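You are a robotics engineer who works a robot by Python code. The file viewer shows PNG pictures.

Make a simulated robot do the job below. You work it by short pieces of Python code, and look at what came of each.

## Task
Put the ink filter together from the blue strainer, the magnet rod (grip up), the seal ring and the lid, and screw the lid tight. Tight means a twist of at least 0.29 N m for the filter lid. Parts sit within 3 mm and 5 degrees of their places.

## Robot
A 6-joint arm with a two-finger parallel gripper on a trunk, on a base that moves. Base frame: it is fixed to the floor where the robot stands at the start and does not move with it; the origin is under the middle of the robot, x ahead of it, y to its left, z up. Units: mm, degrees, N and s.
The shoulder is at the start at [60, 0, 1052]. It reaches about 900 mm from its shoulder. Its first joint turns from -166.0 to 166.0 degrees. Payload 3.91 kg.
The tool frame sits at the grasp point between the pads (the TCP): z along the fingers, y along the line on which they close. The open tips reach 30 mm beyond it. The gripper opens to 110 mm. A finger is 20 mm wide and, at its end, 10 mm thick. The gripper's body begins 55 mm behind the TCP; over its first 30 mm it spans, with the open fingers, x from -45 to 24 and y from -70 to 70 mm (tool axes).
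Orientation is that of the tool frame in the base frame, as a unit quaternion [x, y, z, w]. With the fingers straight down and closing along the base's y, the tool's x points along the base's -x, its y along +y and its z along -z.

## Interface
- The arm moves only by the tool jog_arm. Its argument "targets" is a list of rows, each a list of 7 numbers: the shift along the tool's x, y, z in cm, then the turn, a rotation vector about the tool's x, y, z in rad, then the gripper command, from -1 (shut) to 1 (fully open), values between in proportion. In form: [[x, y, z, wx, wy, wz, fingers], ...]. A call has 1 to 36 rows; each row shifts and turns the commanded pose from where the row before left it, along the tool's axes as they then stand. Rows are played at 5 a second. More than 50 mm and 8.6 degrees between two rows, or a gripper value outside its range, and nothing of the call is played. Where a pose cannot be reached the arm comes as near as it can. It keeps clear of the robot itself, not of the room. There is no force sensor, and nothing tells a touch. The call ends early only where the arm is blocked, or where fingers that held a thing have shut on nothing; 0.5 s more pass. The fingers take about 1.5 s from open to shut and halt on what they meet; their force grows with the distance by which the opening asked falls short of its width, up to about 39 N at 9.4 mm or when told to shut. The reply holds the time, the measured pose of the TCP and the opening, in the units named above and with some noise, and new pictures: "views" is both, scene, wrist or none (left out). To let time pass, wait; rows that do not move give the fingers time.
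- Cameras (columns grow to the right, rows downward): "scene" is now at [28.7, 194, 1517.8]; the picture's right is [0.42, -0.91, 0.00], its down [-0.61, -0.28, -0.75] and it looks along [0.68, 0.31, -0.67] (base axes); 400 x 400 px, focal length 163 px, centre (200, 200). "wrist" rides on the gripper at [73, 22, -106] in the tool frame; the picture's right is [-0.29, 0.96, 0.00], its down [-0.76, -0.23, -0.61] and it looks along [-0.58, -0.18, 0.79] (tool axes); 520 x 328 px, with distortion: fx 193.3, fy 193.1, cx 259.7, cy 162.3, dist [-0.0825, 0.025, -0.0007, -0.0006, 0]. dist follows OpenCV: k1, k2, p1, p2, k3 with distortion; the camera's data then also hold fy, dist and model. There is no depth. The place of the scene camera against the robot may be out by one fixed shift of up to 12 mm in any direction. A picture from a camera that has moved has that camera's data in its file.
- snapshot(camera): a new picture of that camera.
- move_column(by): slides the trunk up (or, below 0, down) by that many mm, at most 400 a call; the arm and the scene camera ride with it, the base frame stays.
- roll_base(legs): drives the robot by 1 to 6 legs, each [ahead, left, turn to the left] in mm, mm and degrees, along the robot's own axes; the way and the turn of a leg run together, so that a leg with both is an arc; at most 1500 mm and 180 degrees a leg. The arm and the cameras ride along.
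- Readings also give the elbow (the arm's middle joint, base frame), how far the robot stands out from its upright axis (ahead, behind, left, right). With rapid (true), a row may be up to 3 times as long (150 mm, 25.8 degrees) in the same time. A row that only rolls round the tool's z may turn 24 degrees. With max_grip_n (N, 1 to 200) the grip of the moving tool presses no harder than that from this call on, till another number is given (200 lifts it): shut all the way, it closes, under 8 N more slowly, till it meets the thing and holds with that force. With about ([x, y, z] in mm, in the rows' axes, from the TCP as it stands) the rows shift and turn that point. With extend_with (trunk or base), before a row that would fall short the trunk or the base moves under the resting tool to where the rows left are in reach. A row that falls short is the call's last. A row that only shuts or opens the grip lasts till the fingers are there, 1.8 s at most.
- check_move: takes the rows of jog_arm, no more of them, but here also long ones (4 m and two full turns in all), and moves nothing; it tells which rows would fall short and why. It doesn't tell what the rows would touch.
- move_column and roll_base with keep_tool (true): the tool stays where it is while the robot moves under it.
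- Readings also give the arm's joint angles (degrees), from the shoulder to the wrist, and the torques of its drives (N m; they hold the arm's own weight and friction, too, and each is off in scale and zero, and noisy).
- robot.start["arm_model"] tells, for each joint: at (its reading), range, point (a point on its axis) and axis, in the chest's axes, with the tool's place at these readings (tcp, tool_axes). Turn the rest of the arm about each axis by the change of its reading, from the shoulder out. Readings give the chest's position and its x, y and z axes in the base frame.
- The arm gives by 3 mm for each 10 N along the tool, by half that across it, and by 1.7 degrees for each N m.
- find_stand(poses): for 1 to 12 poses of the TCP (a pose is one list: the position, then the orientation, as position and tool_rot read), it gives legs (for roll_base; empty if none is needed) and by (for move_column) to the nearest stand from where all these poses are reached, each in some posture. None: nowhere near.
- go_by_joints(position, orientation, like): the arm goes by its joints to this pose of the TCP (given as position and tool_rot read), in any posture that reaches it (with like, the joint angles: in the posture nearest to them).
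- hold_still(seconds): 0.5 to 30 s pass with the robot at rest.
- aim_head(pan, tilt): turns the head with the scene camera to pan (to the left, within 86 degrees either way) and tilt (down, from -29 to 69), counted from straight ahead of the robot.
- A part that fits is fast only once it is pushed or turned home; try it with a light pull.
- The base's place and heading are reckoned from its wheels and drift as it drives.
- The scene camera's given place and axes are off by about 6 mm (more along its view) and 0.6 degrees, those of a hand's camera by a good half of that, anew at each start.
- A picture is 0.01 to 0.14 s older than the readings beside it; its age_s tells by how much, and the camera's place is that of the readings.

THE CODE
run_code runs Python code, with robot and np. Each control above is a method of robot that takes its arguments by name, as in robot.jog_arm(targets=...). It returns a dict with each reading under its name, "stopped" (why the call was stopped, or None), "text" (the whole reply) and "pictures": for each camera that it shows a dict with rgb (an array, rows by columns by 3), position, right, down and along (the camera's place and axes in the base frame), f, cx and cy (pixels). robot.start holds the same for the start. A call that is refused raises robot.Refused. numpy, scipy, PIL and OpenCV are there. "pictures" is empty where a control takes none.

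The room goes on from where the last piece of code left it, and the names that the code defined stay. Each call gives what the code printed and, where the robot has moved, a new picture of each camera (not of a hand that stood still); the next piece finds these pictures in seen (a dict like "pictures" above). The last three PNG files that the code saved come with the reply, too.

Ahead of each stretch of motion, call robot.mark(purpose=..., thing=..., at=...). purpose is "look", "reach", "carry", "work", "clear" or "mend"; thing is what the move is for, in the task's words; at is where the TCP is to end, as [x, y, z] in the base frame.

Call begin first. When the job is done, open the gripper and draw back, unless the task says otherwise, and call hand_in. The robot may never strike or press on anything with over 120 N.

Request:
begin()

```text
The code runs in /workdir/runs/start0.
time_s: 0.0
position: [395.9, 48.8, 1109.2]
tool_rot: [0.0, 1.0, 0.0, -0.001]
grip_width: 110.2
joint angles: [-8.3, 7.4, 0.0, 95.3, 0.0, 77.3, 8.3]
joint torques: [0.33, -8.37, -0.05, -7.31, 0.02, -0.03, -0.02]
elbow: [76.0, 4.5, 1417.8]
trunk travel left (down, up): [-492.0, 98.0]
robot x, y, heading: [0.4, -4.4, -0.1]
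stands out: [440.0, 296.0, 296.0, 296.0]
chest position: [-0.5, 1.4, 1051.9]
chest axes: [[1.0, 0.0, -0.0003], [0.0, 1.0, -0.0005], [0.0003, 0.0005, 1.0]]
head pan, tilt: [24.6, 41.8]
at 0 s; pictures: scene, wrist
```

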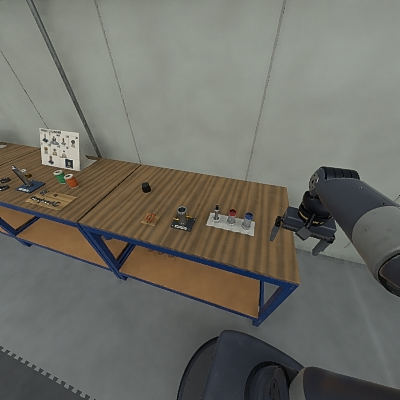

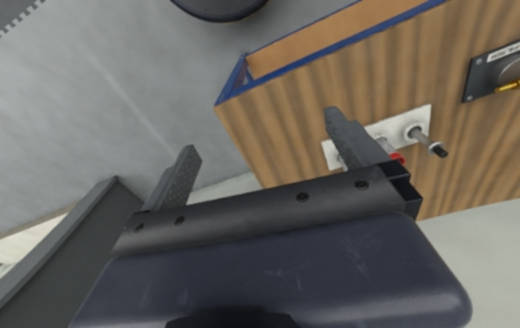

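```python
from PIL import Image
import cv2, json
s=robot.start
for k,v in s.items():
    if k not in('pictures',): print(k, v)
for c,p in s['pictures'].items():
    print(c,{k:v for k,v in p.items() if k!='rgb'})
def crop(p,box,sc,name):
    im=Image.fromarray(p['rgb'] if isinstance(p,dict) else p).crop(box)
    im=im.resize((im.width*sc,im.height*sc),Image.BICUBIC); im.save(name)
crop(s['pictures']['scene'],(125,165,275,255),7,'a.png')
crop(s['pictures']['scene'],(0,115,110,225),8,'b.png')
crop(s['pictures']['wrist'],(300,20,520,200),4,'c.png')
```

```text
stopped None
text time_s: 0.0
position: [395.9, 48.8, 1109.2]
tool_rot: [0.0, 1.0, 0.0, -0.001]
grip_width: 110.2
joint angles: [-8.3, 7.4, 0.0, 95.3, 0.0, 77.3, 8.3]
joint torques: [0.33, -8.37, -0.05, -7.31, 0.02, -0.03, -0.02]
elbow: [76.0, 4.5, 1417.8]
trunk travel left (down, up): [-492.0, 98.0]
robot x, y, heading: [0.4, -4.4, -0.1]
stands out: [440.0, 296.0, 296.0, 296.0]
chest position: [-0.5, 1.4, 1051.9]
chest axes: [[1.0, 0.0, -0.0003], [0.0, 1.0, -0.0005], [0.0003, 0.0005, 1.0]]
head pan, tilt: [24.6, 41.8]
time_s 0.0
position [395.9, 48.8, 1109.2]
tool_rot [0.0, 1.0, 0.0, -0.001]
grip_width 110.2
joint angles [-8.3, 7.4, 0.0, 95.3, 0.0, 77.3, 8.3]
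joint torques [0.33, -8.37, -0.05, -7.31, 0.02, -0.03, -0.02]
elbow [76.0, 4.5, 1417.8]
trunk travel left (down, up) [-492.0, 98.0]
robot x, y, heading [0.4, -4.4, -0.1]
stands out [440.0, 296.0, 296.0, 296.0]
chest position [-0.5, 1.4, 1051.9]
chest axes [[1.0, 0.0, -0.0003], [0.0, 1.0, -0.0005], [0.0003, 0.0005, 1.0]]
head pan, tilt [24.6, 41.8]
arm_model {'at': [-8.26, 7.36, 0.0, 95.31, 0.0, 77.33, 8.25], 'range': [[-164.0, 164.0], [-84.0, 118.0], [0.0, 0.0], [2.0, 152.0], [-164.0, 164.0], [-115.0, 115.0], [-172.0, 172.0]], 'point': [[59.8, -0.5, -165.5], [59.7, -0.6, 0.2], [73.5, 1.4, 108.5], [76.3, 1.7, 365.0], [173.6, 15.8, 312.2], [394.2, 47.8, 262.2], [394.3, 47.9, 192.2]], 'axis': [[0.0003, 0.0005, -1.0], [-0.1436, 0.9896, 0.0005], [0.0, 0.0, 0.0], [-0.1436, 0.9896, 0.0005], [0.9656, 0.1402, -0.2189], [-0.1436, 0.9896, 0.0004], [0.0003, 0.0005, -1.0]], 'slides': [False, False, False, False, False, False, False], 'tcp': [394.3, 47.9, 57.2], 'tool_axes': [[-1.0, -0.0001, -0.0003], [-0.0001, 1.0, 0.0005], [0.0003, 0.0005, -1.0]]}
scene {'position': array([  28.7,  194. , 1517.8]), 'right': array([ 4.157e-01, -9.095e-01,  4.000e-04]), 'down': array([-0.6061, -0.2773, -0.7455]), 'along': array([ 0.6781,  0.3097, -0.6665]), 'f': 163.3, 'cx': 200.0, 'cy': 200.0, 'age_s': 0.103}
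wrist {'position': array([ 322.2,   71.5, 1213.7]), 'right': array([2.917e-01, 9.565e-01, 3.000e-04]), 'down': array([ 0.7593, -0.2317,  0.608 ]), 'along': array([ 0.5817, -0.1771, -0.7939]), 'f': 193.3, 'cx': 259.7, 'cy': 162.3, 'fy': 193.1, 'dist': array([-0.0825,  0.025 , -0.0007, -0.0006,  0.    ]), 'model': 'radial', 'age_s': 0.103}
at 0 s; pictures: a.png, b.png, c.png
```

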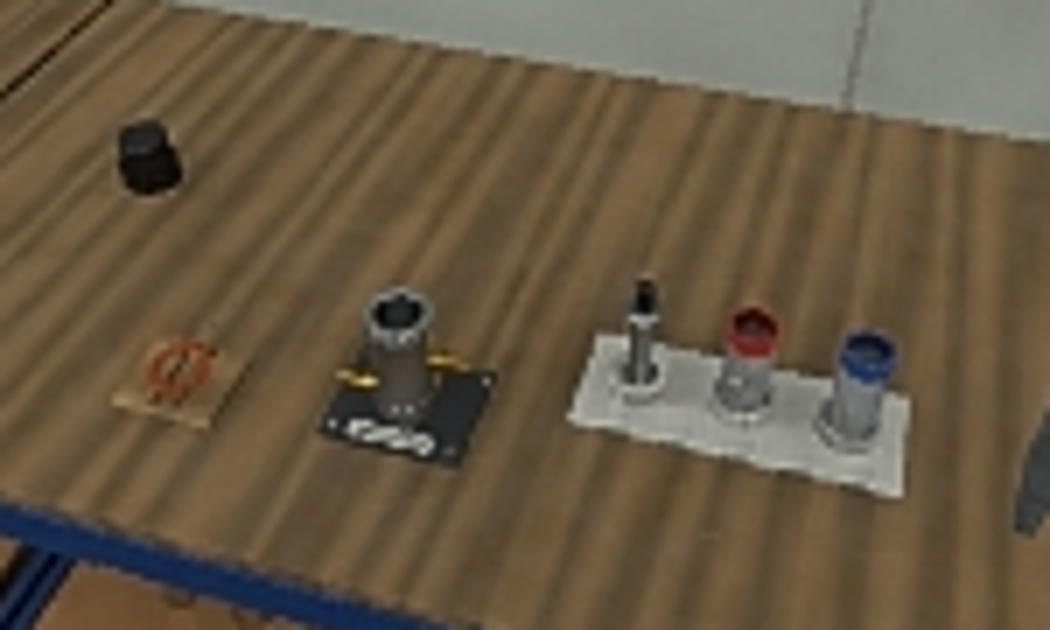

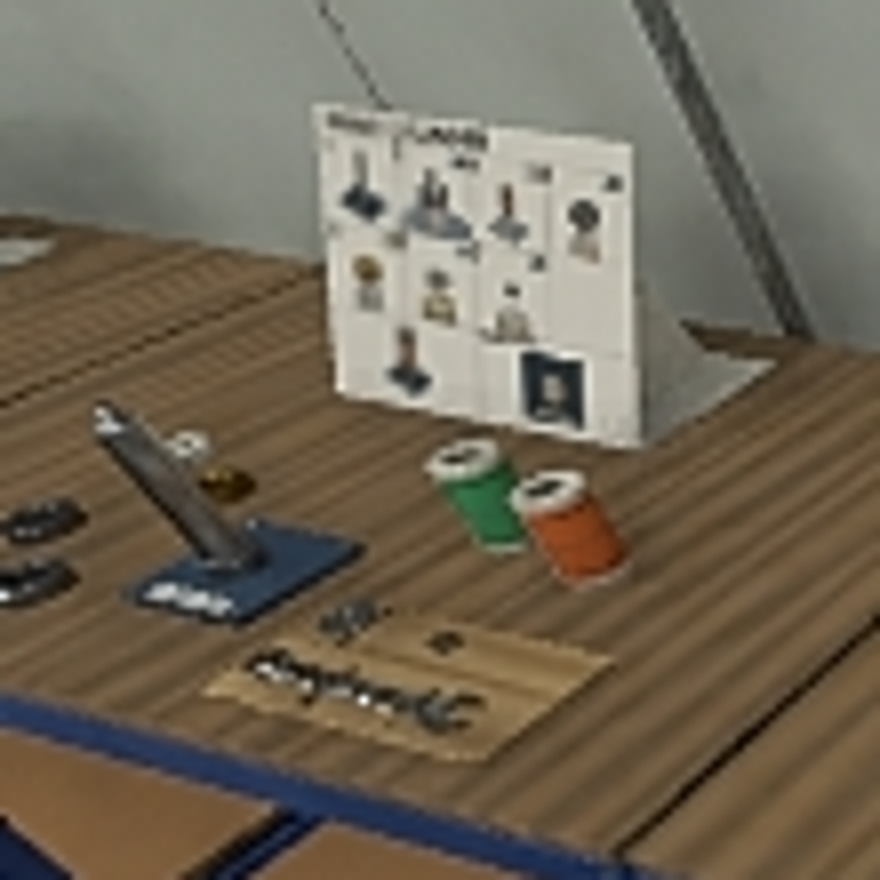

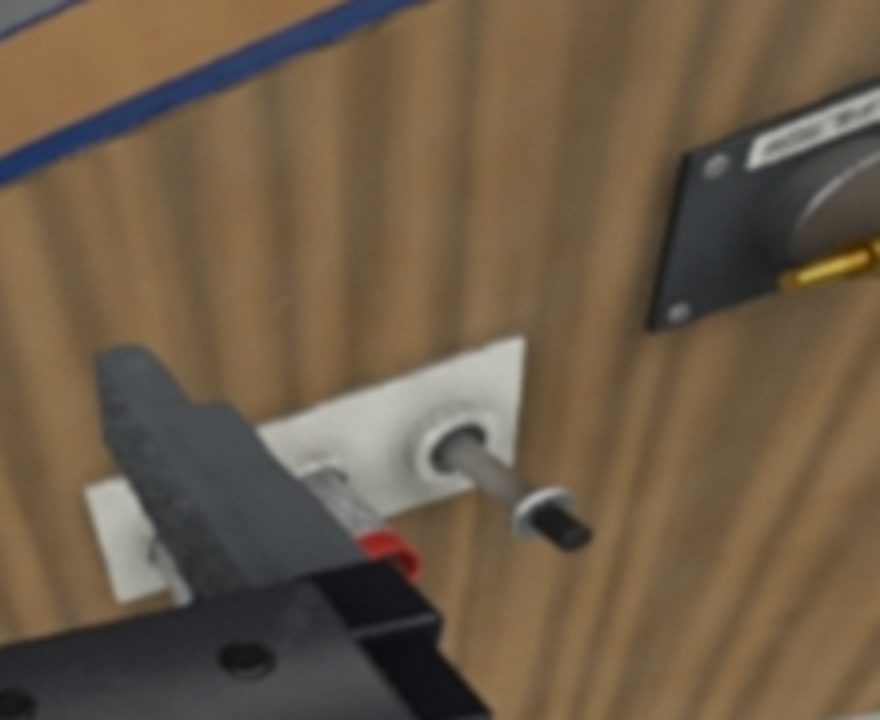

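```python
from scipy.spatial.transform import Rotation as Rot
def ray(p,u,v):
    if 'dist' in p:
        K=np.array([[p['f'],0,p['cx']],[0,p['fy'],p['cy']],[0,0,1.]])
        x,y=cv2.undistortPointsIter(np.array([[[u,v]]],float),K,np.array(p['dist']),None,None,(3,100,1e-9))[0,0]
    else:
        x,y=(u-p['cx'])/p['f'],(v-p['cy'])/p['f']
    d=x*np.array(p['right'])+y*np.array(p['down'])+np.array(p['along'])
    return np.array(p['position'],float),d/np.linalg.norm(d)
def proj(p,X):
    X=np.atleast_2d(X)-np.array(p['position'])
    z=X@p['along'];x=X@p['right']/z;y=X@p['down']/z
    if 'dist' in p:
        k1,k2,p1,p2,k3=p['dist'];r2=x*x+y*y;g=1+k1*r2+k2*r2*r2+k3*r2**3
        x,y=x*g+2*p1*x*y+p2*(r2+2*x*x),y*g+p1*(r2+2*y*y)+2*p2*x*y
    return np.c_[p['f']*x+p['cx'],p.get('fy',p['f'])*y+p['cy']]
def onz(p,u,v,z):
    o,d=ray(p,u,v);return o+d*(z-o[2])/d[2]
def tri(*obs):
    A=np.zeros((3,3));b=np.zeros(3);R=[]
    for p,u,v in obs:
        o,d=ray(p,u,v);M=np.eye(3)-np.outer(d,d);A+=M;b+=M@o;R.append((o,M))
    X=np.linalg.solve(A,b)
    return X.round(1),[round(float(np.linalg.norm(M@(X-o))),1) for o,M in R]
def snap(cam,n=6):
    ps=[robot.snapshot(camera=cam)['pictures'][cam] for _ in range(n)]
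    p=dict(ps[-1]);p['rgb']=np.mean([q['rgb'] for q in ps],0).round().astype(np.uint8)
    for k in('position','right','down','along'): p[k]=np.mean([q[k] for q in ps],0)
    p['spread']=np.std([q['position'] for q in ps],0)
    return p
S0=snap('scene');W0=snap('wrist')
print(S0['position'],W0['position'],S0['spread'],W0['spread'])
def sa(u,v): return (S0,125+u/7-.5,165+v/7-.5)
def wc(u,v): return (W0,300+u/4-.5,20+v/4-.5)
print('rod top',tri(sa(646,285),wc(574,537)))
print('rod base',tri(sa(641,378),wc(458,448)))
print('tray corner',tri(sa(568,417),wc(524,338)))
print('tray corner2',tri(sa(902,497),wc(85,490)))
print('plate corner',tri(sa(461,463),wc(688,155)))
print('plate corner2',tri(sa(497,372),wc(652,328)))
print('table corner',tri((S0,300,283),(W0,214.5,105)))
crop(S0,(125,165,275,255),7,'a.png')
```

```text
[  28.7  194.  1517.8] [ 322.2   71.5 1213.7] [0. 0. 0.] [0. 0. 0.]
rod top (array([648.5, 378.2, 901.3]), [4.7, 4.7])
rod base (array([639.1, 371.3, 810.7]), [1.5, 1.5])
tray corner (array([589.1, 414.8, 790.3]), [3.8, 3.8])
tray corner2 (array([623.1, 149.9, 788. ]), [5.5, 5.5])
plate corner (array([503.9, 468.6, 799. ]), [5.3, 5.3])
plate corner2 (array([603.4, 486.4, 794.8]), [5.6, 5.6])
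table corner (array([429. , -54.2, 847.8]), [0.6, 0.6])
at 0 s; pictures: a.png
```

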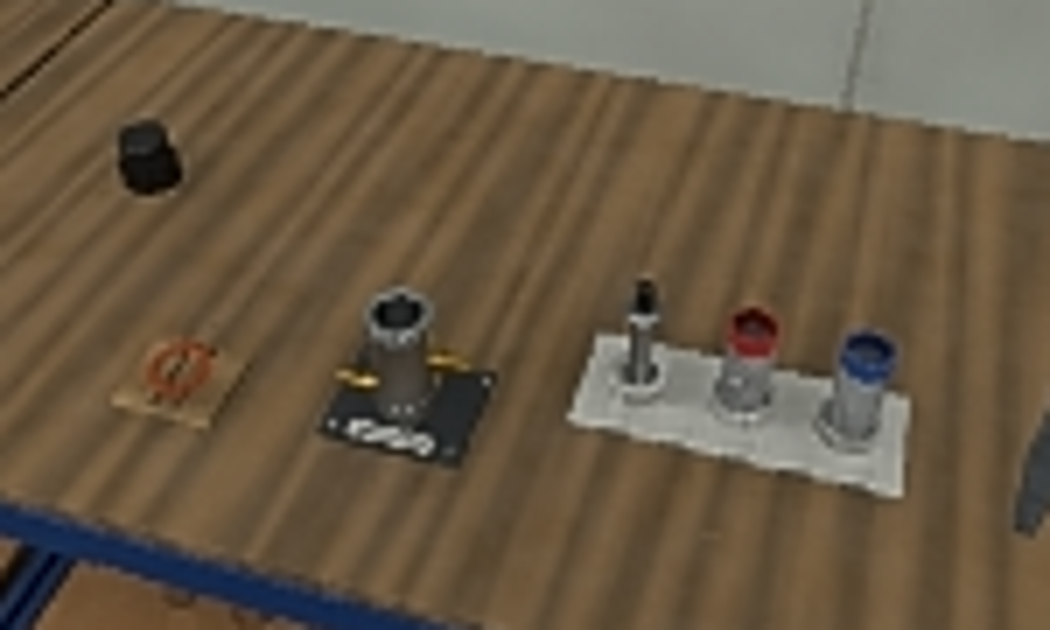

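```python
for z in (790,810):
  print(z)
  for n,(u,v) in dict(lidbase=(152,175),ringboard=(180,385),housing=(405,412),rod=(641,385),red=(743,402),blue=(848,428)).items():
    print(n,onz(*sa(u,v),z).round())
  for u,v in [(300,283),(77,222),(287,187),(103,158)]: print(onz(S0,u,v,z).round())
  print(onz(W0,214.5,105,z),onz(W0,440,0,z))
q=[0,1,0,0]
P=[[650,200,880],[640,375,900],[560,530,930],[560,530,1080],[490,730,830],[720,960,850]]
print(robot.find_stand(poses=[p+q for p in P]))
crop(S0,(0,0,400,400),3,'a.png')
crop(S0,(135,172,200,237),16,'b.png')
crop(S0,(200,195,265,245),16,'c.png')
```

```text
790
lidbase [711. 932. 790.]
ringboard [490. 727. 790.]
housing [543. 541. 790.]
rod [652. 374. 790.]
red [669. 291. 790.]
blue [678. 205. 790.]
[464. -76. 790.]
[ 297. 1102.  790.]
[1165.   11.  790.]
[ 928. 1606.  790.]
[445.92166426 -73.29458063 790.        ] [382.41297434 384.08565316 790.        ]
810
lidbase [692. 911. 810.]
ringboard [477. 713. 810.]
housing [529. 531. 810.]
rod [635. 369. 810.]
red [652. 288. 810.]
blue [660. 205. 810.]
[452. -69. 810.]
[ 290. 1077.  810.]
[1134.   16.  810.]
[ 903. 1567.  810.]
[440.08160458 -66.45981166 810.        ] [379.57072868 369.33060699 810.        ]
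{'stopped': None, 'text': 'legs: None\nby: None', 'legs': None, 'by': None, 'pictures': {}}
at 0 s; pictures: scene, wrist, a.png, b.png, c.png
```

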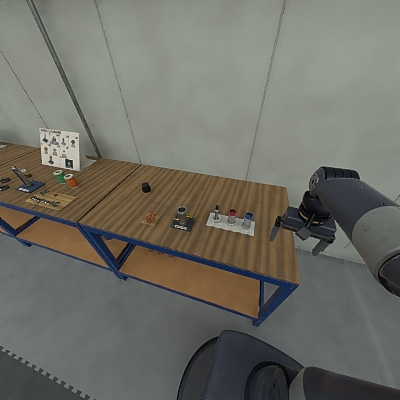

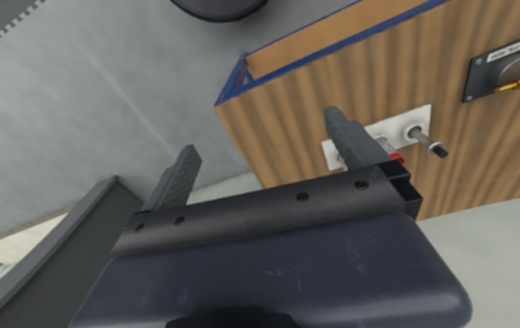

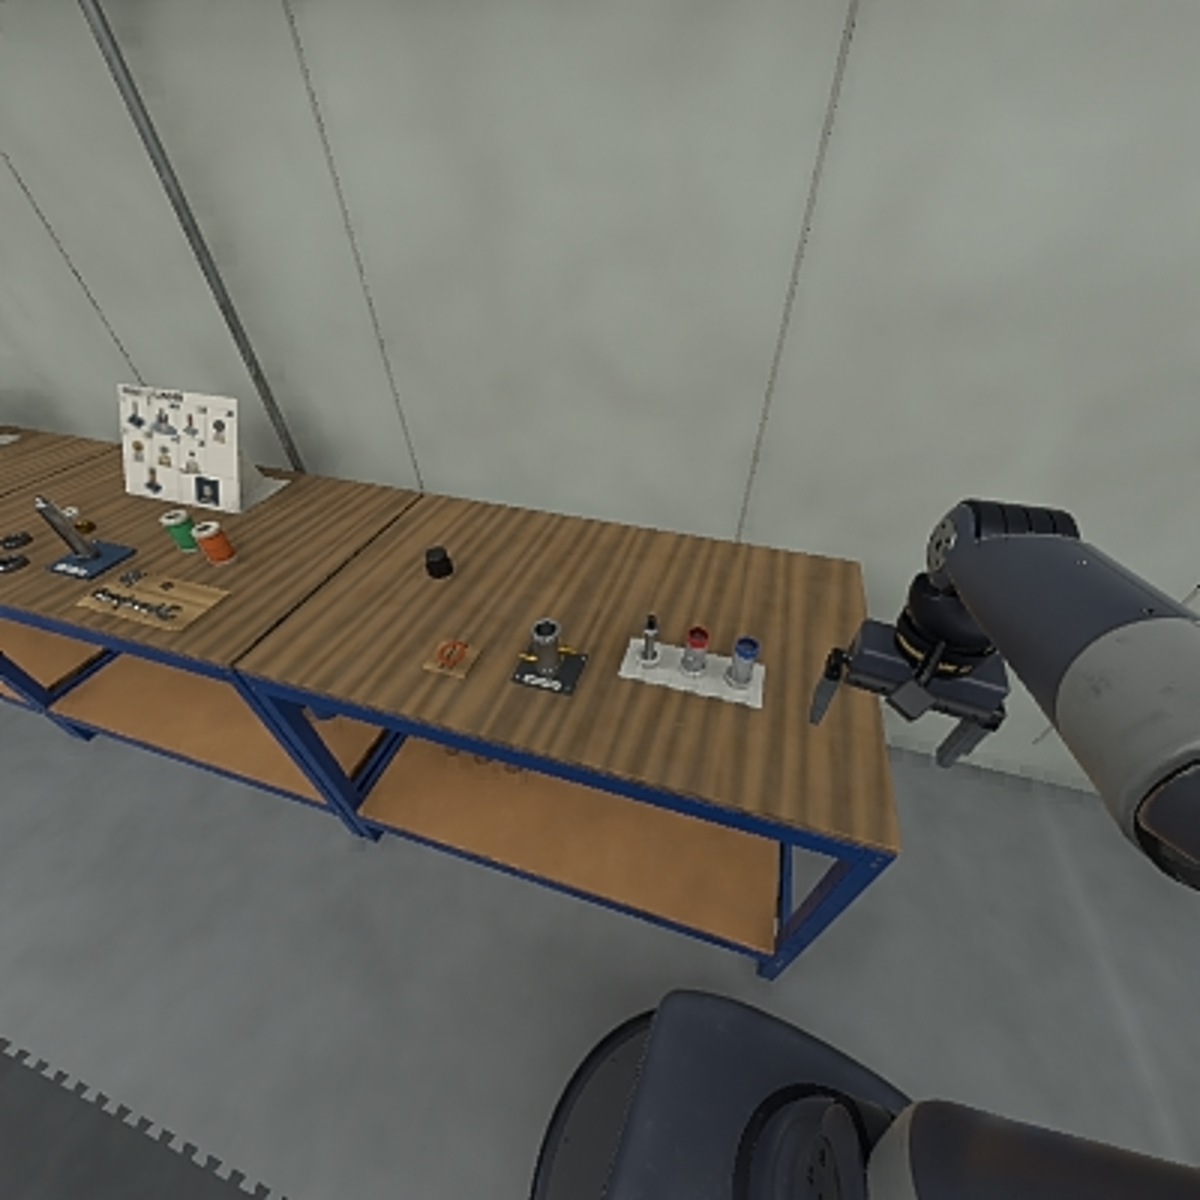

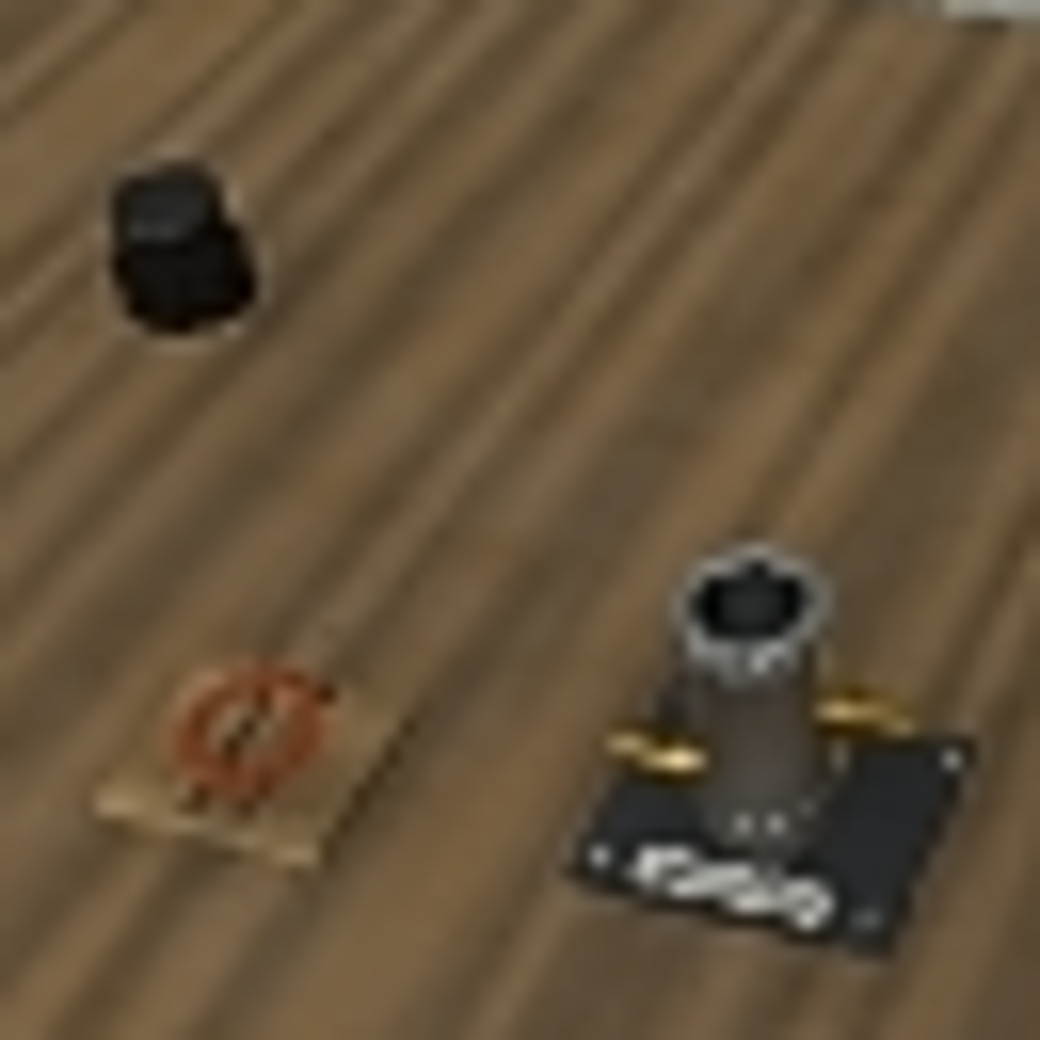

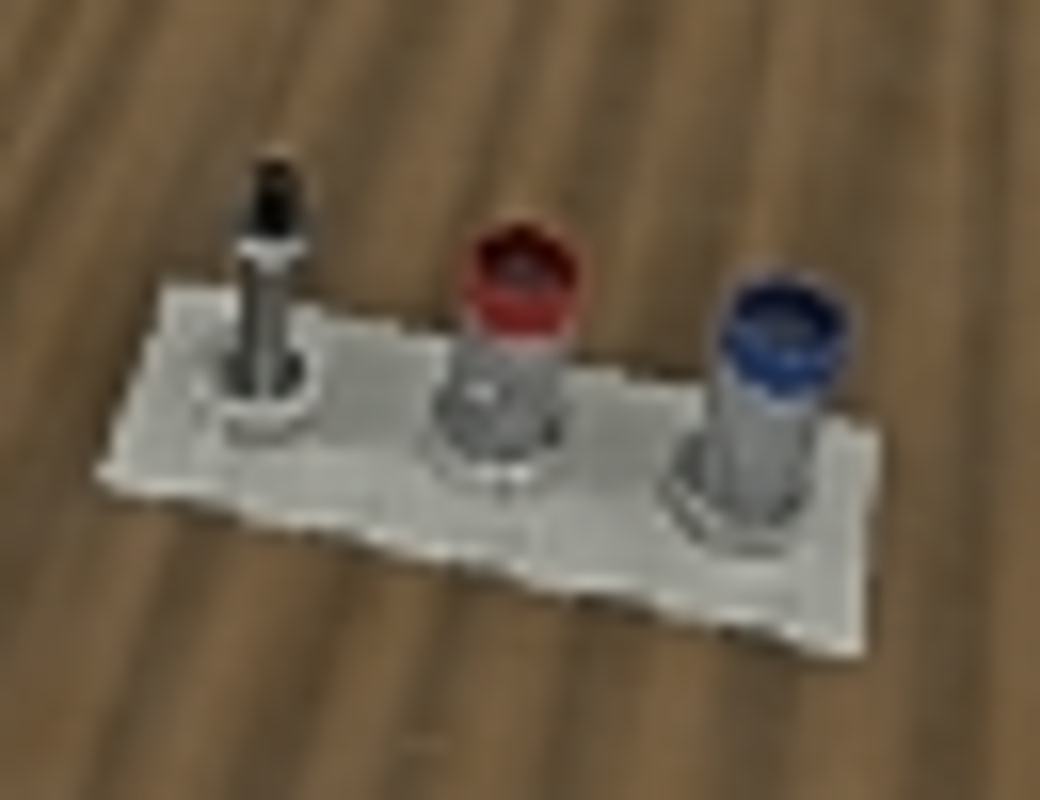

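```python
R0=Rot.from_quat([0,1,0,0])
def RY(yaw): return Rot.from_euler('z',yaw,degrees=True)*R0
st=dict(p=np.array([395.9,48.8,1109.2]),R=R0,g=1.0)
def G(w): return float(np.clip(w/55-1,-1,1))
LOG=[]
def plan(wps,step=30,rstep=7,ease=True):
    # wps: list of (pos,R or None,g or None); smooth timing along the polyline
    P=[st['p']];Rs=[st['R']];gs=[st['g']]
    for p,R,g in wps:
        P.append(np.array(p,float));Rs.append(Rs[-1] if R is None else R);gs.append(gs[-1] if g is None else g)
    L=[max(np.linalg.norm(P[i+1]-P[i])/step,np.degrees((Rs[i].inv()*Rs[i+1]).magnitude())/rstep,1e-6) for i in range(len(wps))]
    C=np.r_[0,np.cumsum(L)];T=C[-1]
    if ease and T>1.5:
        n=int(np.ceil(T))+2; w=np.ones(n); w[[0,-1]]=.3; w[[1,-2]]=.7
    else:
        n=max(1,int(np.ceil(T))); w=np.ones(n)
    ss=np.cumsum(w)/w.sum()*T
    rows=[];p0,Rp=P[0],Rs[0]
    for s_ in ss:
        i=min(np.searchsorted(C,s_,side='left')-1,len(L)-1);i=max(i,0);t=min(1,(s_-C[i])/L[i])
        p=P[i]+t*(P[i+1]-P[i]);R=Rs[i]*Rot.from_rotvec(t*(Rs[i].inv()*Rs[i+1]).as_rotvec());g=gs[i]+t*(gs[i+1]-gs[i])
        rows.append([*map(float,Rp.inv().apply(p-p0)/10),*map(float,(Rp.inv()*R).as_rotvec()),float(g)]);p0,Rp=p,R
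    return rows,(P[-1],Rs[-1],gs[-1])
def show(r):
    R=Rot.from_quat(r['tool_rot']);e=(R*R0.inv()).as_euler('ZYX',degrees=True)
    print('t',r['time_s'],'pos',r['position'],'cmd',st['p'].round(1),'yaw/p/r',e.round(2),'w',r['grip_width'],'stop',r['stopped']);print('   q',r['joint angles'],'tq',r['joint torques'],'chest z',r['chest position'][2])
def go(wps,step=30,rstep=7,ease=True,**kw):
    rows,end=plan(wps,step,rstep,ease)
    r=robot.jog_arm(targets=rows,**kw)
    st['p'],st['R'],st['g']=end;LOG.append(r);show(r)
    if r['stopped']: print(r['text'])
    return r
def grip(g,n=1,**kw):
    r=robot.jog_arm(targets=[[0,0,0,0,0,0,g]]*n,**kw);st['g']=g;LOG.append(r);show(r);return r
def snap(cam,n=4):
    rs=[robot.snapshot(camera=cam) for _ in range(n)]
    ps=[r['pictures'][cam] for r in rs]
    p=dict(ps[-1]);p['rgb']=np.mean([q['rgb'] for q in ps],0).round().astype(np.uint8)
    for k in('position','right','down','along'): p[k]=np.mean([q[k] for q in ps],0)
    p['last']=LOG[-1] if LOG else None; p['reply']=rs[-1]
    return p
print(robot.check_move(targets=plan([([570,170,1020],RY(25),G(70)),([668,205,900],None,None),([668,205,1000],None,None)])[0])['text'])
robot.mark(purpose='reach',thing='blue strainer',at=[662,205,905])
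r=go([([570,170,1020],RY(25),G(70))])
W1=snap('wrist');print(W1['reply']['text'],W1['position'])
crop(W1,(0,0,520,328),3,'a.png')
```

```text
every row is in reach
t 3.2 pos [568.8, 168.9, 1020.8] cmd [ 570.  170. 1020.] yaw/p/r [24.82  0.25 -0.06] w 71.0 stop None
   q [-18.3, 41.7, 0.0, 63.6, -0.1, 74.8, -6.5] tq [0.67, -19.01, -0.04, -7.0, 0.01, -0.11, -0.07] chest z 1051.0
taken [ 495.1  158.9 1124.9]
at 3 s; pictures: scene, wrist, a.png
```

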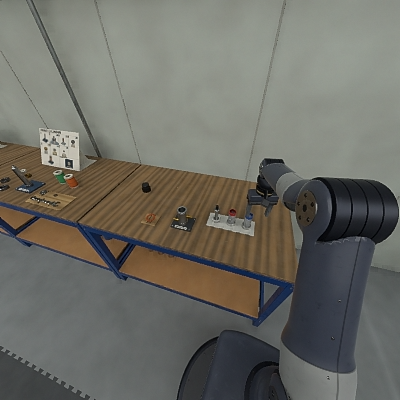

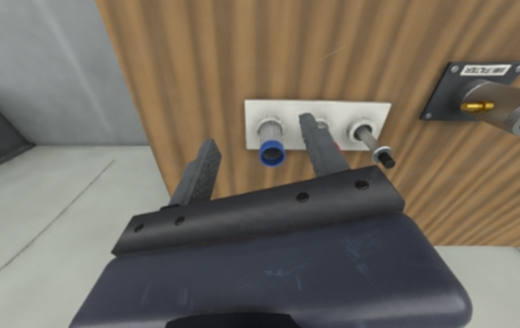

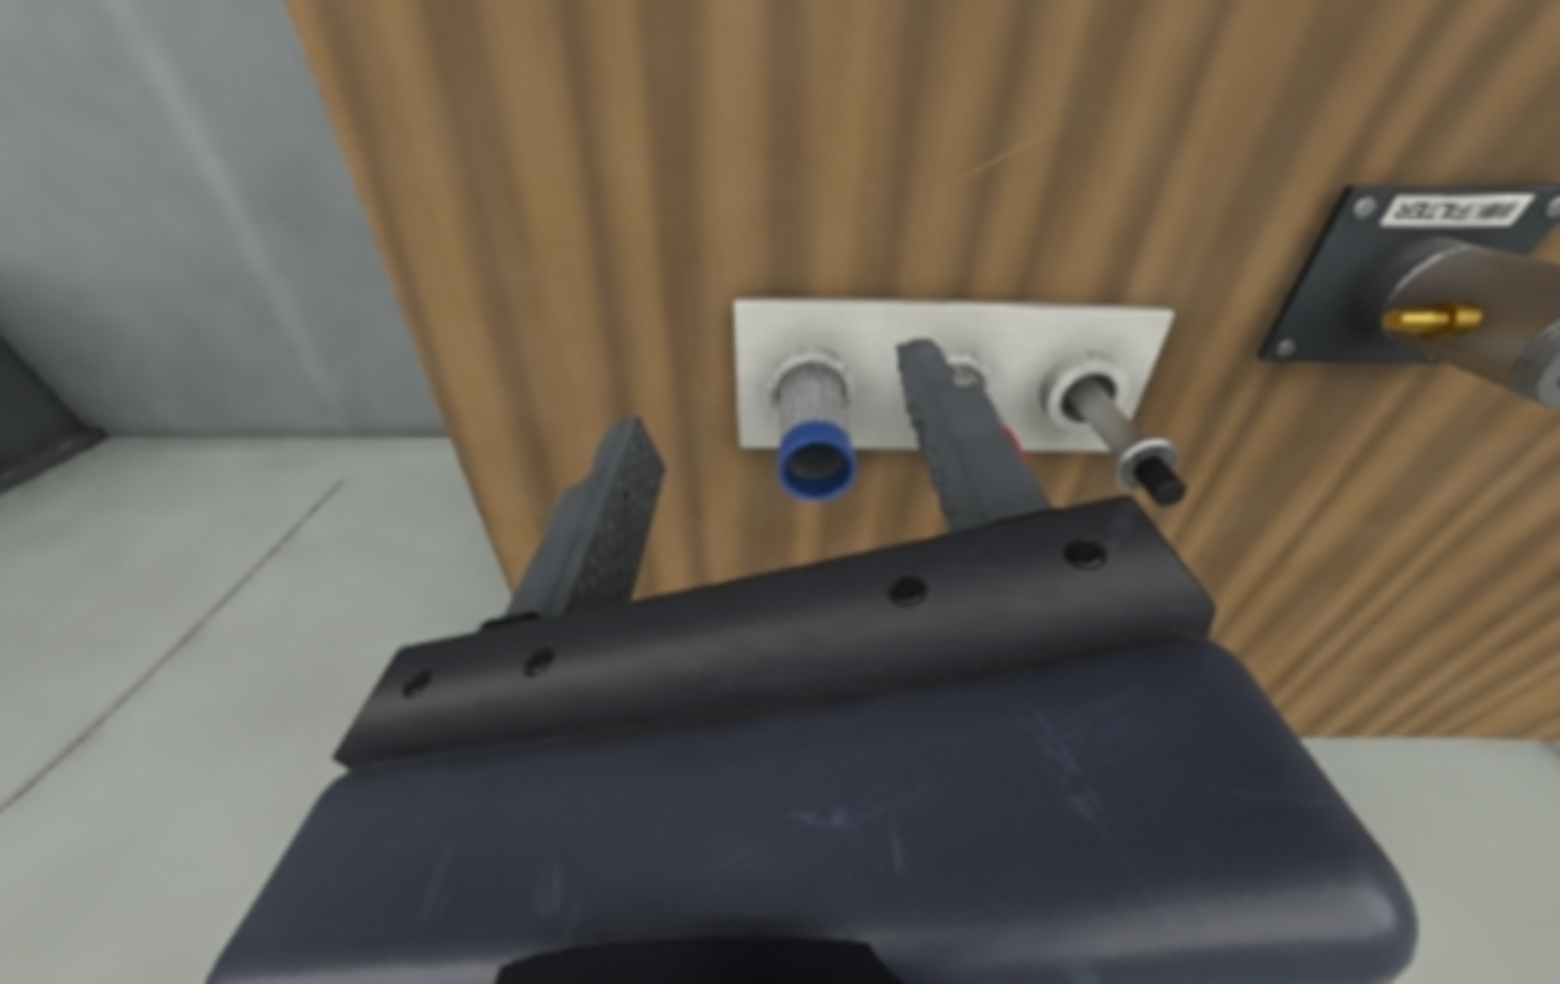

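```python
def w3(W,u,v): return (W,u/3-.5,v/3-.5)
print('rod top',tri(w3(W1,1170,490),wc(574,537)))
print('rod flange',tri(w3(W1,1148,466),wc(544,513)))
print('rod cup',tri(w3(W1,1088,398),wc(458,448)))
print('tray corner',tri(w3(W1,1174,310),wc(524,338)))
print('tray corner2',tri(w3(W1,734,299),wc(85,490)))
print('screw',tri(w3(W1,1365,207),wc(716,165)))
print('screw2',tri(w3(W1,1286,347),wc(679,313)))
print('blue top',tri(w3(W1,817,466),(S0,200+785/16-.5,195+317/16-.5)))
for z in (860,870,880,890):
    print(z,onz(*w3(W1,817,466),z),np.linalg.norm(onz(*w3(W1,778,466),z)-onz(*w3(W1,857,466),z)))
for z in (800,810,820):
    print(z,onz(*w3(W1,811,388),z))
crop(W1,(230,85,410,185),8,'a.png');crop(W1,(410,50,520,150),10,'b.png')
```

```text
rod top (array([629.7, 363.8, 913.4]), [0.4, 0.4])
rod flange (array([632.8, 367.4, 888.4]), [0.6, 0.6])
rod cup (array([633.3, 367.1, 815.7]), [0.4, 0.4])
tray corner (array([575.7, 400.3, 804.9]), [0.0, 0.0])
tray corner2 (array([612.9, 146.8, 793.1]), [0.7, 0.7])
screw (array([507.1, 477.3, 801.3]), [0.3, 0.3])
screw2 (array([586. , 485.5, 803.2]), [0.0, 0.0])
blue top (array([647.1, 201.4, 908.7]), [6.0, 6.0])
860 [676.63595445 204.27709198 860.        ] 44.12861676088303
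870 [669.78295504 202.56410247 870.        ] 42.46275731351106
880 [662.92995562 200.85111297 880.        ] 40.79689786613914
890 [656.07695621 199.13812346 890.        ] 39.131038418767204
800 [659.67603945 200.42486787 800.        ]
810 [654.61060272 199.14678637 810.        ]
820 [649.54516599 197.86870487 820.        ]
at 3 s; pictures: a.png, b.png
```

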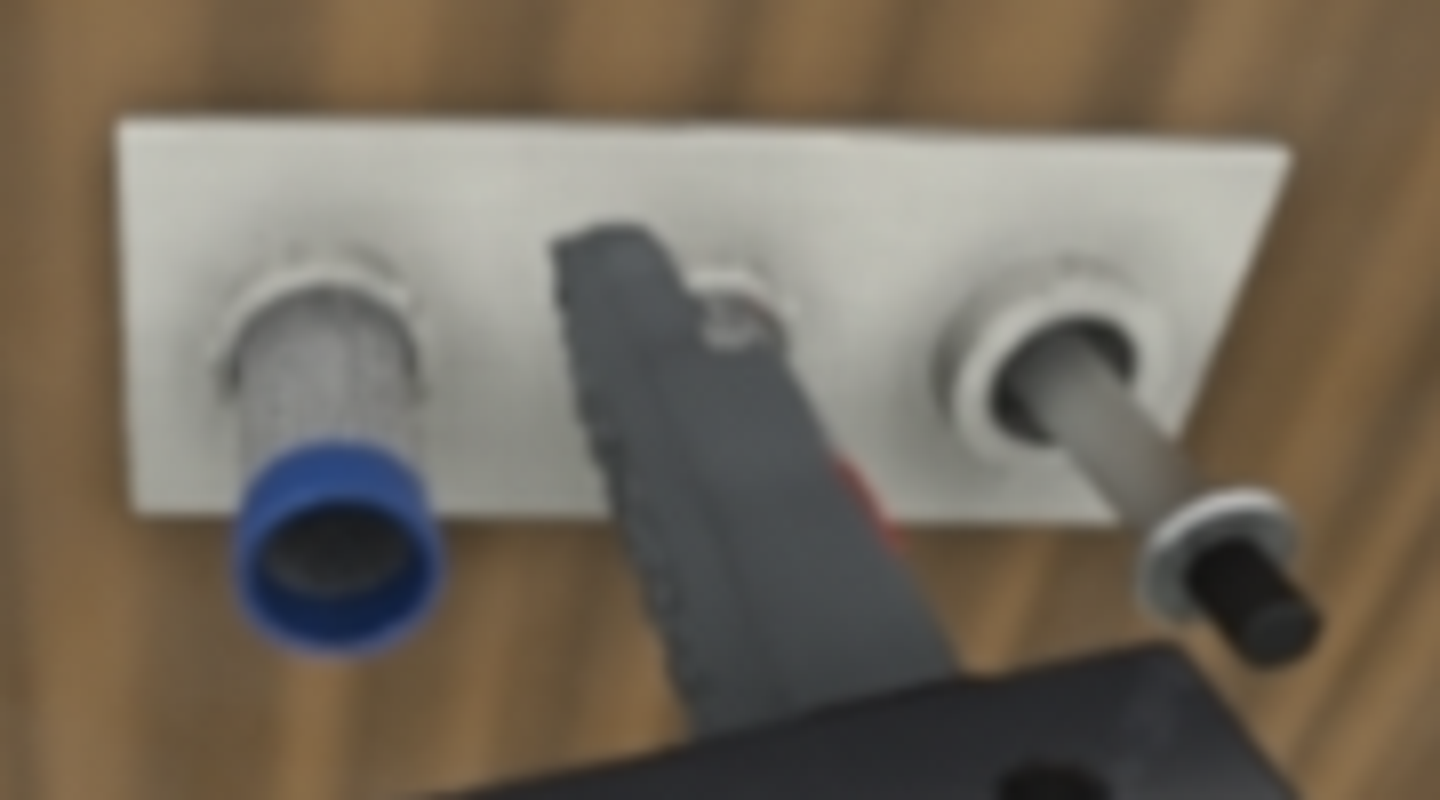

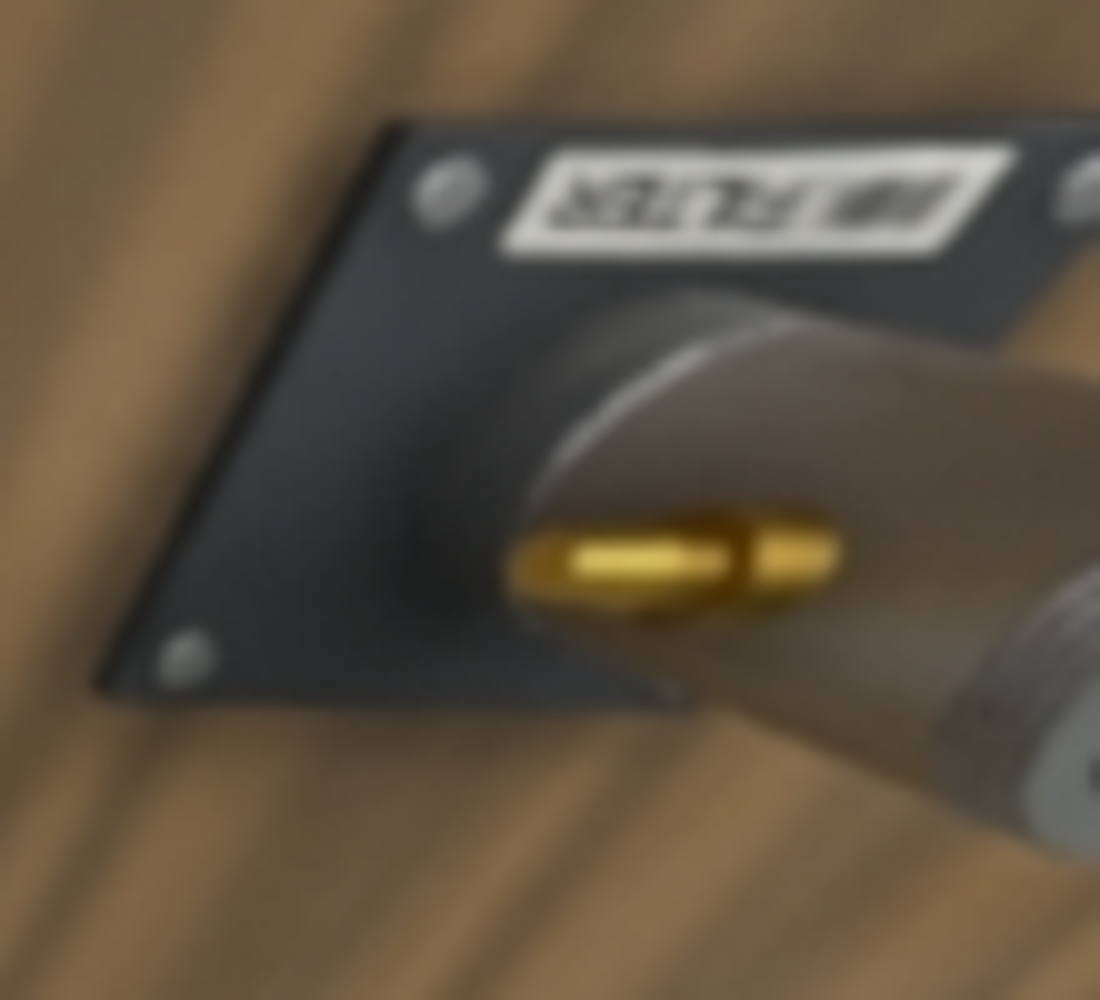

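```python
r=go([([656,199,948],RY(25),G(62))])
W2=snap('wrist')
crop(W2,(0,0,520,328),3,'a.png');crop(W2,(190,50,350,190),8,'b.png')
```

```text
t 5.0 pos [654.2, 198.5, 948.0] cmd [656. 199. 948.] yaw/p/r [24.82  0.36 -0.04] w 61.0 stop None
   q [-18.5, 60.9, 0.0, 41.5, -0.1, 77.7, -6.3] tq [0.24, -23.32, 0.0, -7.0, 0.01, -0.1, -0.01] chest z 1051.0
at 5 s; pictures: scene, wrist, a.png, b.png
```

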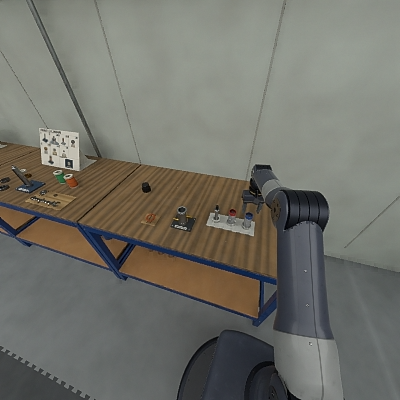

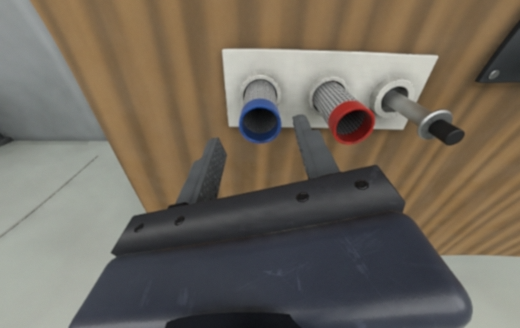

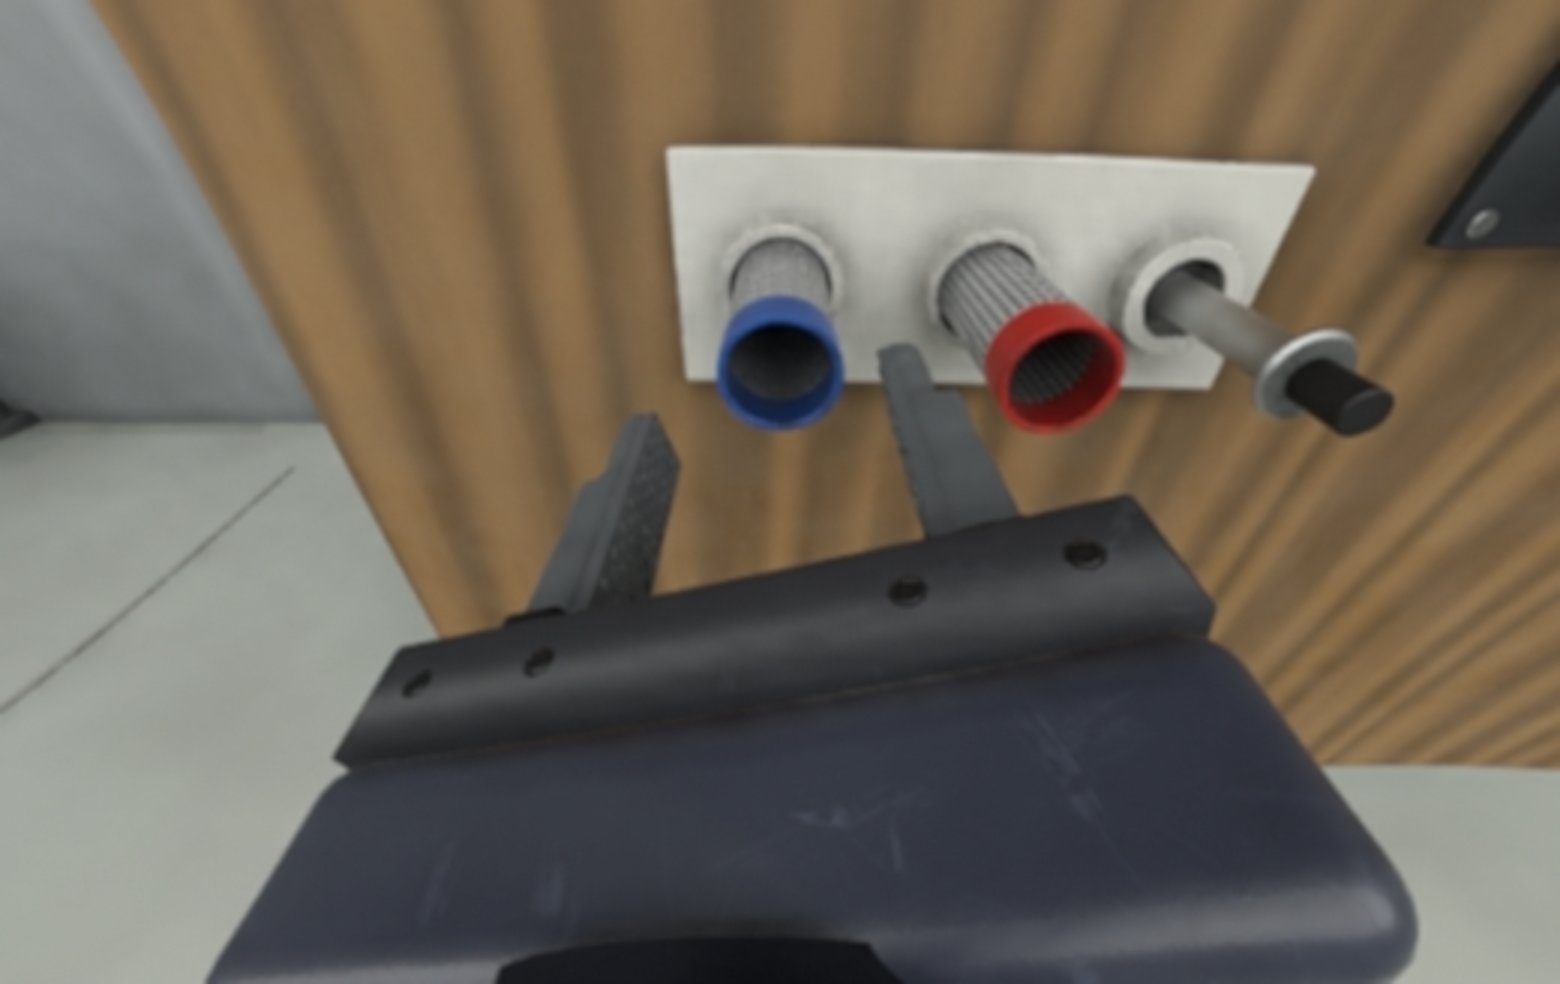

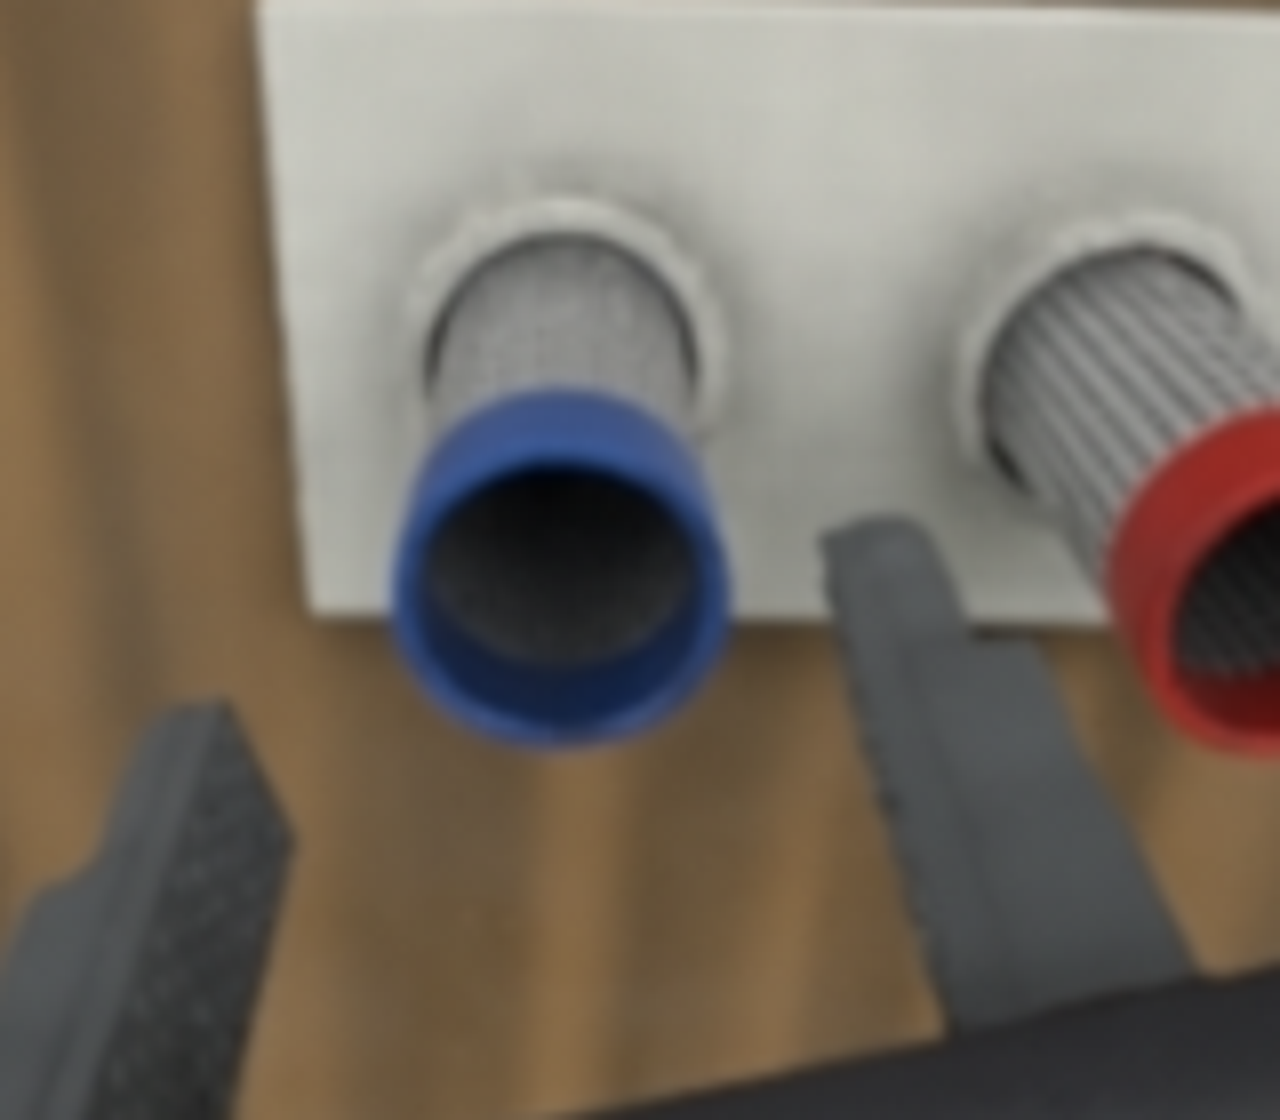

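```python
from scipy.optimize import least_squares
from scipy.ndimage import map_coordinates, gaussian_filter
from PIL import ImageDraw
def circ(c,r,a=None,n=None):
    a=np.radians(np.arange(0,361,5.)) if a is None else np.radians(a)
    P=np.c_[r*np.cos(a),r*np.sin(a),0*a]
    if n is not None: P[:,2]=-(n[0]*P[:,0]+n[1]*P[:,1])
    return P+np.array(c)
def over(W,box,sc,curves,name,gam=1.0,pts=()):
    rgb=(255*(W['rgb']/255.)**gam).astype(np.uint8)
    im=Image.fromarray(rgb).crop(box);im=im.resize((im.width*sc,im.height*sc),Image.BICUBIC);d=ImageDraw.Draw(im)
    cols=['lime','yellow','cyan','magenta','red','white']
    for i,C in enumerate(curves):
        uv=(proj(W,C)+.5-np.array(box[:2]))*sc
        for u,v in uv: d.ellipse([u-1.2,v-1.2,u+1.2,v+1.2],fill=cols[i%6])
    for uv in pts:
        u,v=(np.array(uv)+.5-np.array(box[:2]))*sc;d.ellipse([u-2,v-2,u+2,v+2],fill='red')
    im.save(name)
def px(W,box,sc,pts): return [(W,box[0]+u/sc-.5,box[1]+v/sc-.5) for u,v in pts]
def edges(W,c,r,angs,rng=2.0,ch=None,sign=0,n=None):
    img=W['rgb'].astype(float)
    uv=proj(W,circ(c,r,angs,n));t=proj(W,circ(c,r,np.array(angs)+1,n))-uv;o=proj(W,circ(c,r+1,angs,n))-uv
    nn=np.c_[t[:,1],-t[:,0]];nn/=np.linalg.norm(nn,axis=1)[:,None];nn*=np.sign((nn*o).sum(1))[:,None]
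    s=np.arange(-rng,rng+.01,.1);out=[]
    from scipy.ndimage import spline_filter
    F=[spline_filter(gaussian_filter(img[...,k],.5)) for k in range(3)]
    for a,b in zip(uv,nn):
        q=a+s[:,None]*b
        v=np.array([map_coordinates(F[k],[q[:,1],q[:,0]],order=3,prefilter=False) for k in range(3)]).T
        g=np.gradient(v,axis=0)*10
        m=np.linalg.norm(g,axis=1) if ch is None else (g@np.array(ch,float))
        i=np.argmax(m)
        if 0<i<len(s)-1 and m[i]>2: out.append((W,*q[i]))
    return out
def fitc(obs,x0,fix={}):
    O=np.array([ray(*o)[0] for o in obs]);D=np.array([ray(*o)[1] for o in obs])
    def f(x):
        x=x.copy()
        for k,v in fix.items(): x[k]=v
        P=O+D*((x[2]-O[:,2])/D[:,2])[:,None];return np.hypot(P[:,0]-x[0],P[:,1]-x[1])-x[3]
    s=least_squares(f,np.array(x0,float),loss='soft_l1',f_scale=.3);x=s.x
    for k,v in fix.items(): x[k]=v
    return x.round(2),round(float(np.std(s.fun)),2),len(obs)
b2=(190,50,350,190)
print(tri(px(W2,b2,8,[(562,594)])[0],px(W1,(230,85),8,[(339,566)])[0]))
x=[654,199,892,18.5]
for it in range(3):
    ob=sum([edges(W,x[:3],x[3],np.arange(-85,106,8),2.5) for W in (W1,W2)],[])
    x,e,n=fitc(ob,x);print(x,e,n)
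xi=[*x[:3],x[3]-3]
for it in range(3):
    ob=sum([edges(W,xi[:3],xi[3],np.arange(0,360,8),1.5,ch=[0,0,1]) for W in (W1,W2)],[])
    xi,e,n=fitc(ob,xi);print(xi,e,n)
print('rod top',tri(w3(W2,1366,411),w3(W1,1170,490),wc(574,537)))
print('tray corner',tri(w3(W2,1316,167),w3(W1,1174,310),wc(524,338)))
print('tray corner2',tri(w3(W2,667,147),w3(W1,734,299),wc(85,490)))
print('screw2',tri(w3(W2,1483,223),w3(W1,1286,347),wc(679,313)))
def toolpose(W):
    r=W['last'];return np.array(r['position']),Rot.from_quat(r['tool_rot'])
for W in (W1,W2):
    p,R=toolpose(W);print(R.inv().apply(W['position']-p),[R.inv().apply(W[k]).round(4) for k in('right','down','along')])
p,R=toolpose(W2)
for o in px(W2,b2,8,[(225,699),(298,835),(820,537)]):
    a,d=ray(*o);a=R.inv().apply(a-p);d=R.inv().apply(d);print('tip',a+d*(30-a[2])/d[2])
over(W2,b2,8,[circ(x[:3],x[3]),circ(xi[:3],xi[3]),circ([x[0],x[1],x[2]-14],x[3]),circ([x[0],x[1],810],x[3])],'a.png')
```

```text
(array([654.6, 199.2, 892.9]), [0.4, 0.4])
[652.33 198.41 898.28  16.31] 1.03 48
[651.91 198.25 898.86  16.28] 0.52 44
[651.77 198.23 899.11  16.26] 0.53 44
[643.22 195.94 911.68  14.45] 0.11 32
[643.11 195.87 911.9   14.47] 0.38 67
[642.95 195.86 912.1   14.46] 0.34 66
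rod top (array([629.7, 363.9, 914. ]), [1.0, 0.2, 0.9])
tray corner (array([576.3, 401.3, 803.9]), [0.5, 0.4, 0.2])
tray corner2 (array([611.8, 147.1, 794.4]), [1.2, 0.4, 1.3])
screw2 (array([585.2, 483.8, 805.1]), [0.4, 0.4, 0.3])
[  71.54013054   21.74893896 -103.81470694] [array([-2.90e-01,  9.57e-01, -4.00e-04]), array([-0.7589, -0.2303, -0.6091]), array([-0.583 , -0.1764,  0.7931])]
[  73.44237483   23.35287081 -103.15580936] [array([-2.885e-01,  9.574e-01,  7.000e-04]), array([-0.7599, -0.2286, -0.6084]), array([-0.5824, -0.1761,  0.7936])]
tip [  9.62959223 -30.77195403  30.        ]
tip [ -7.72943661 -30.17336197  30.        ]
tip [ 9.59385076 28.95171425 30.        ]
at 5 s; pictures: a.png
```

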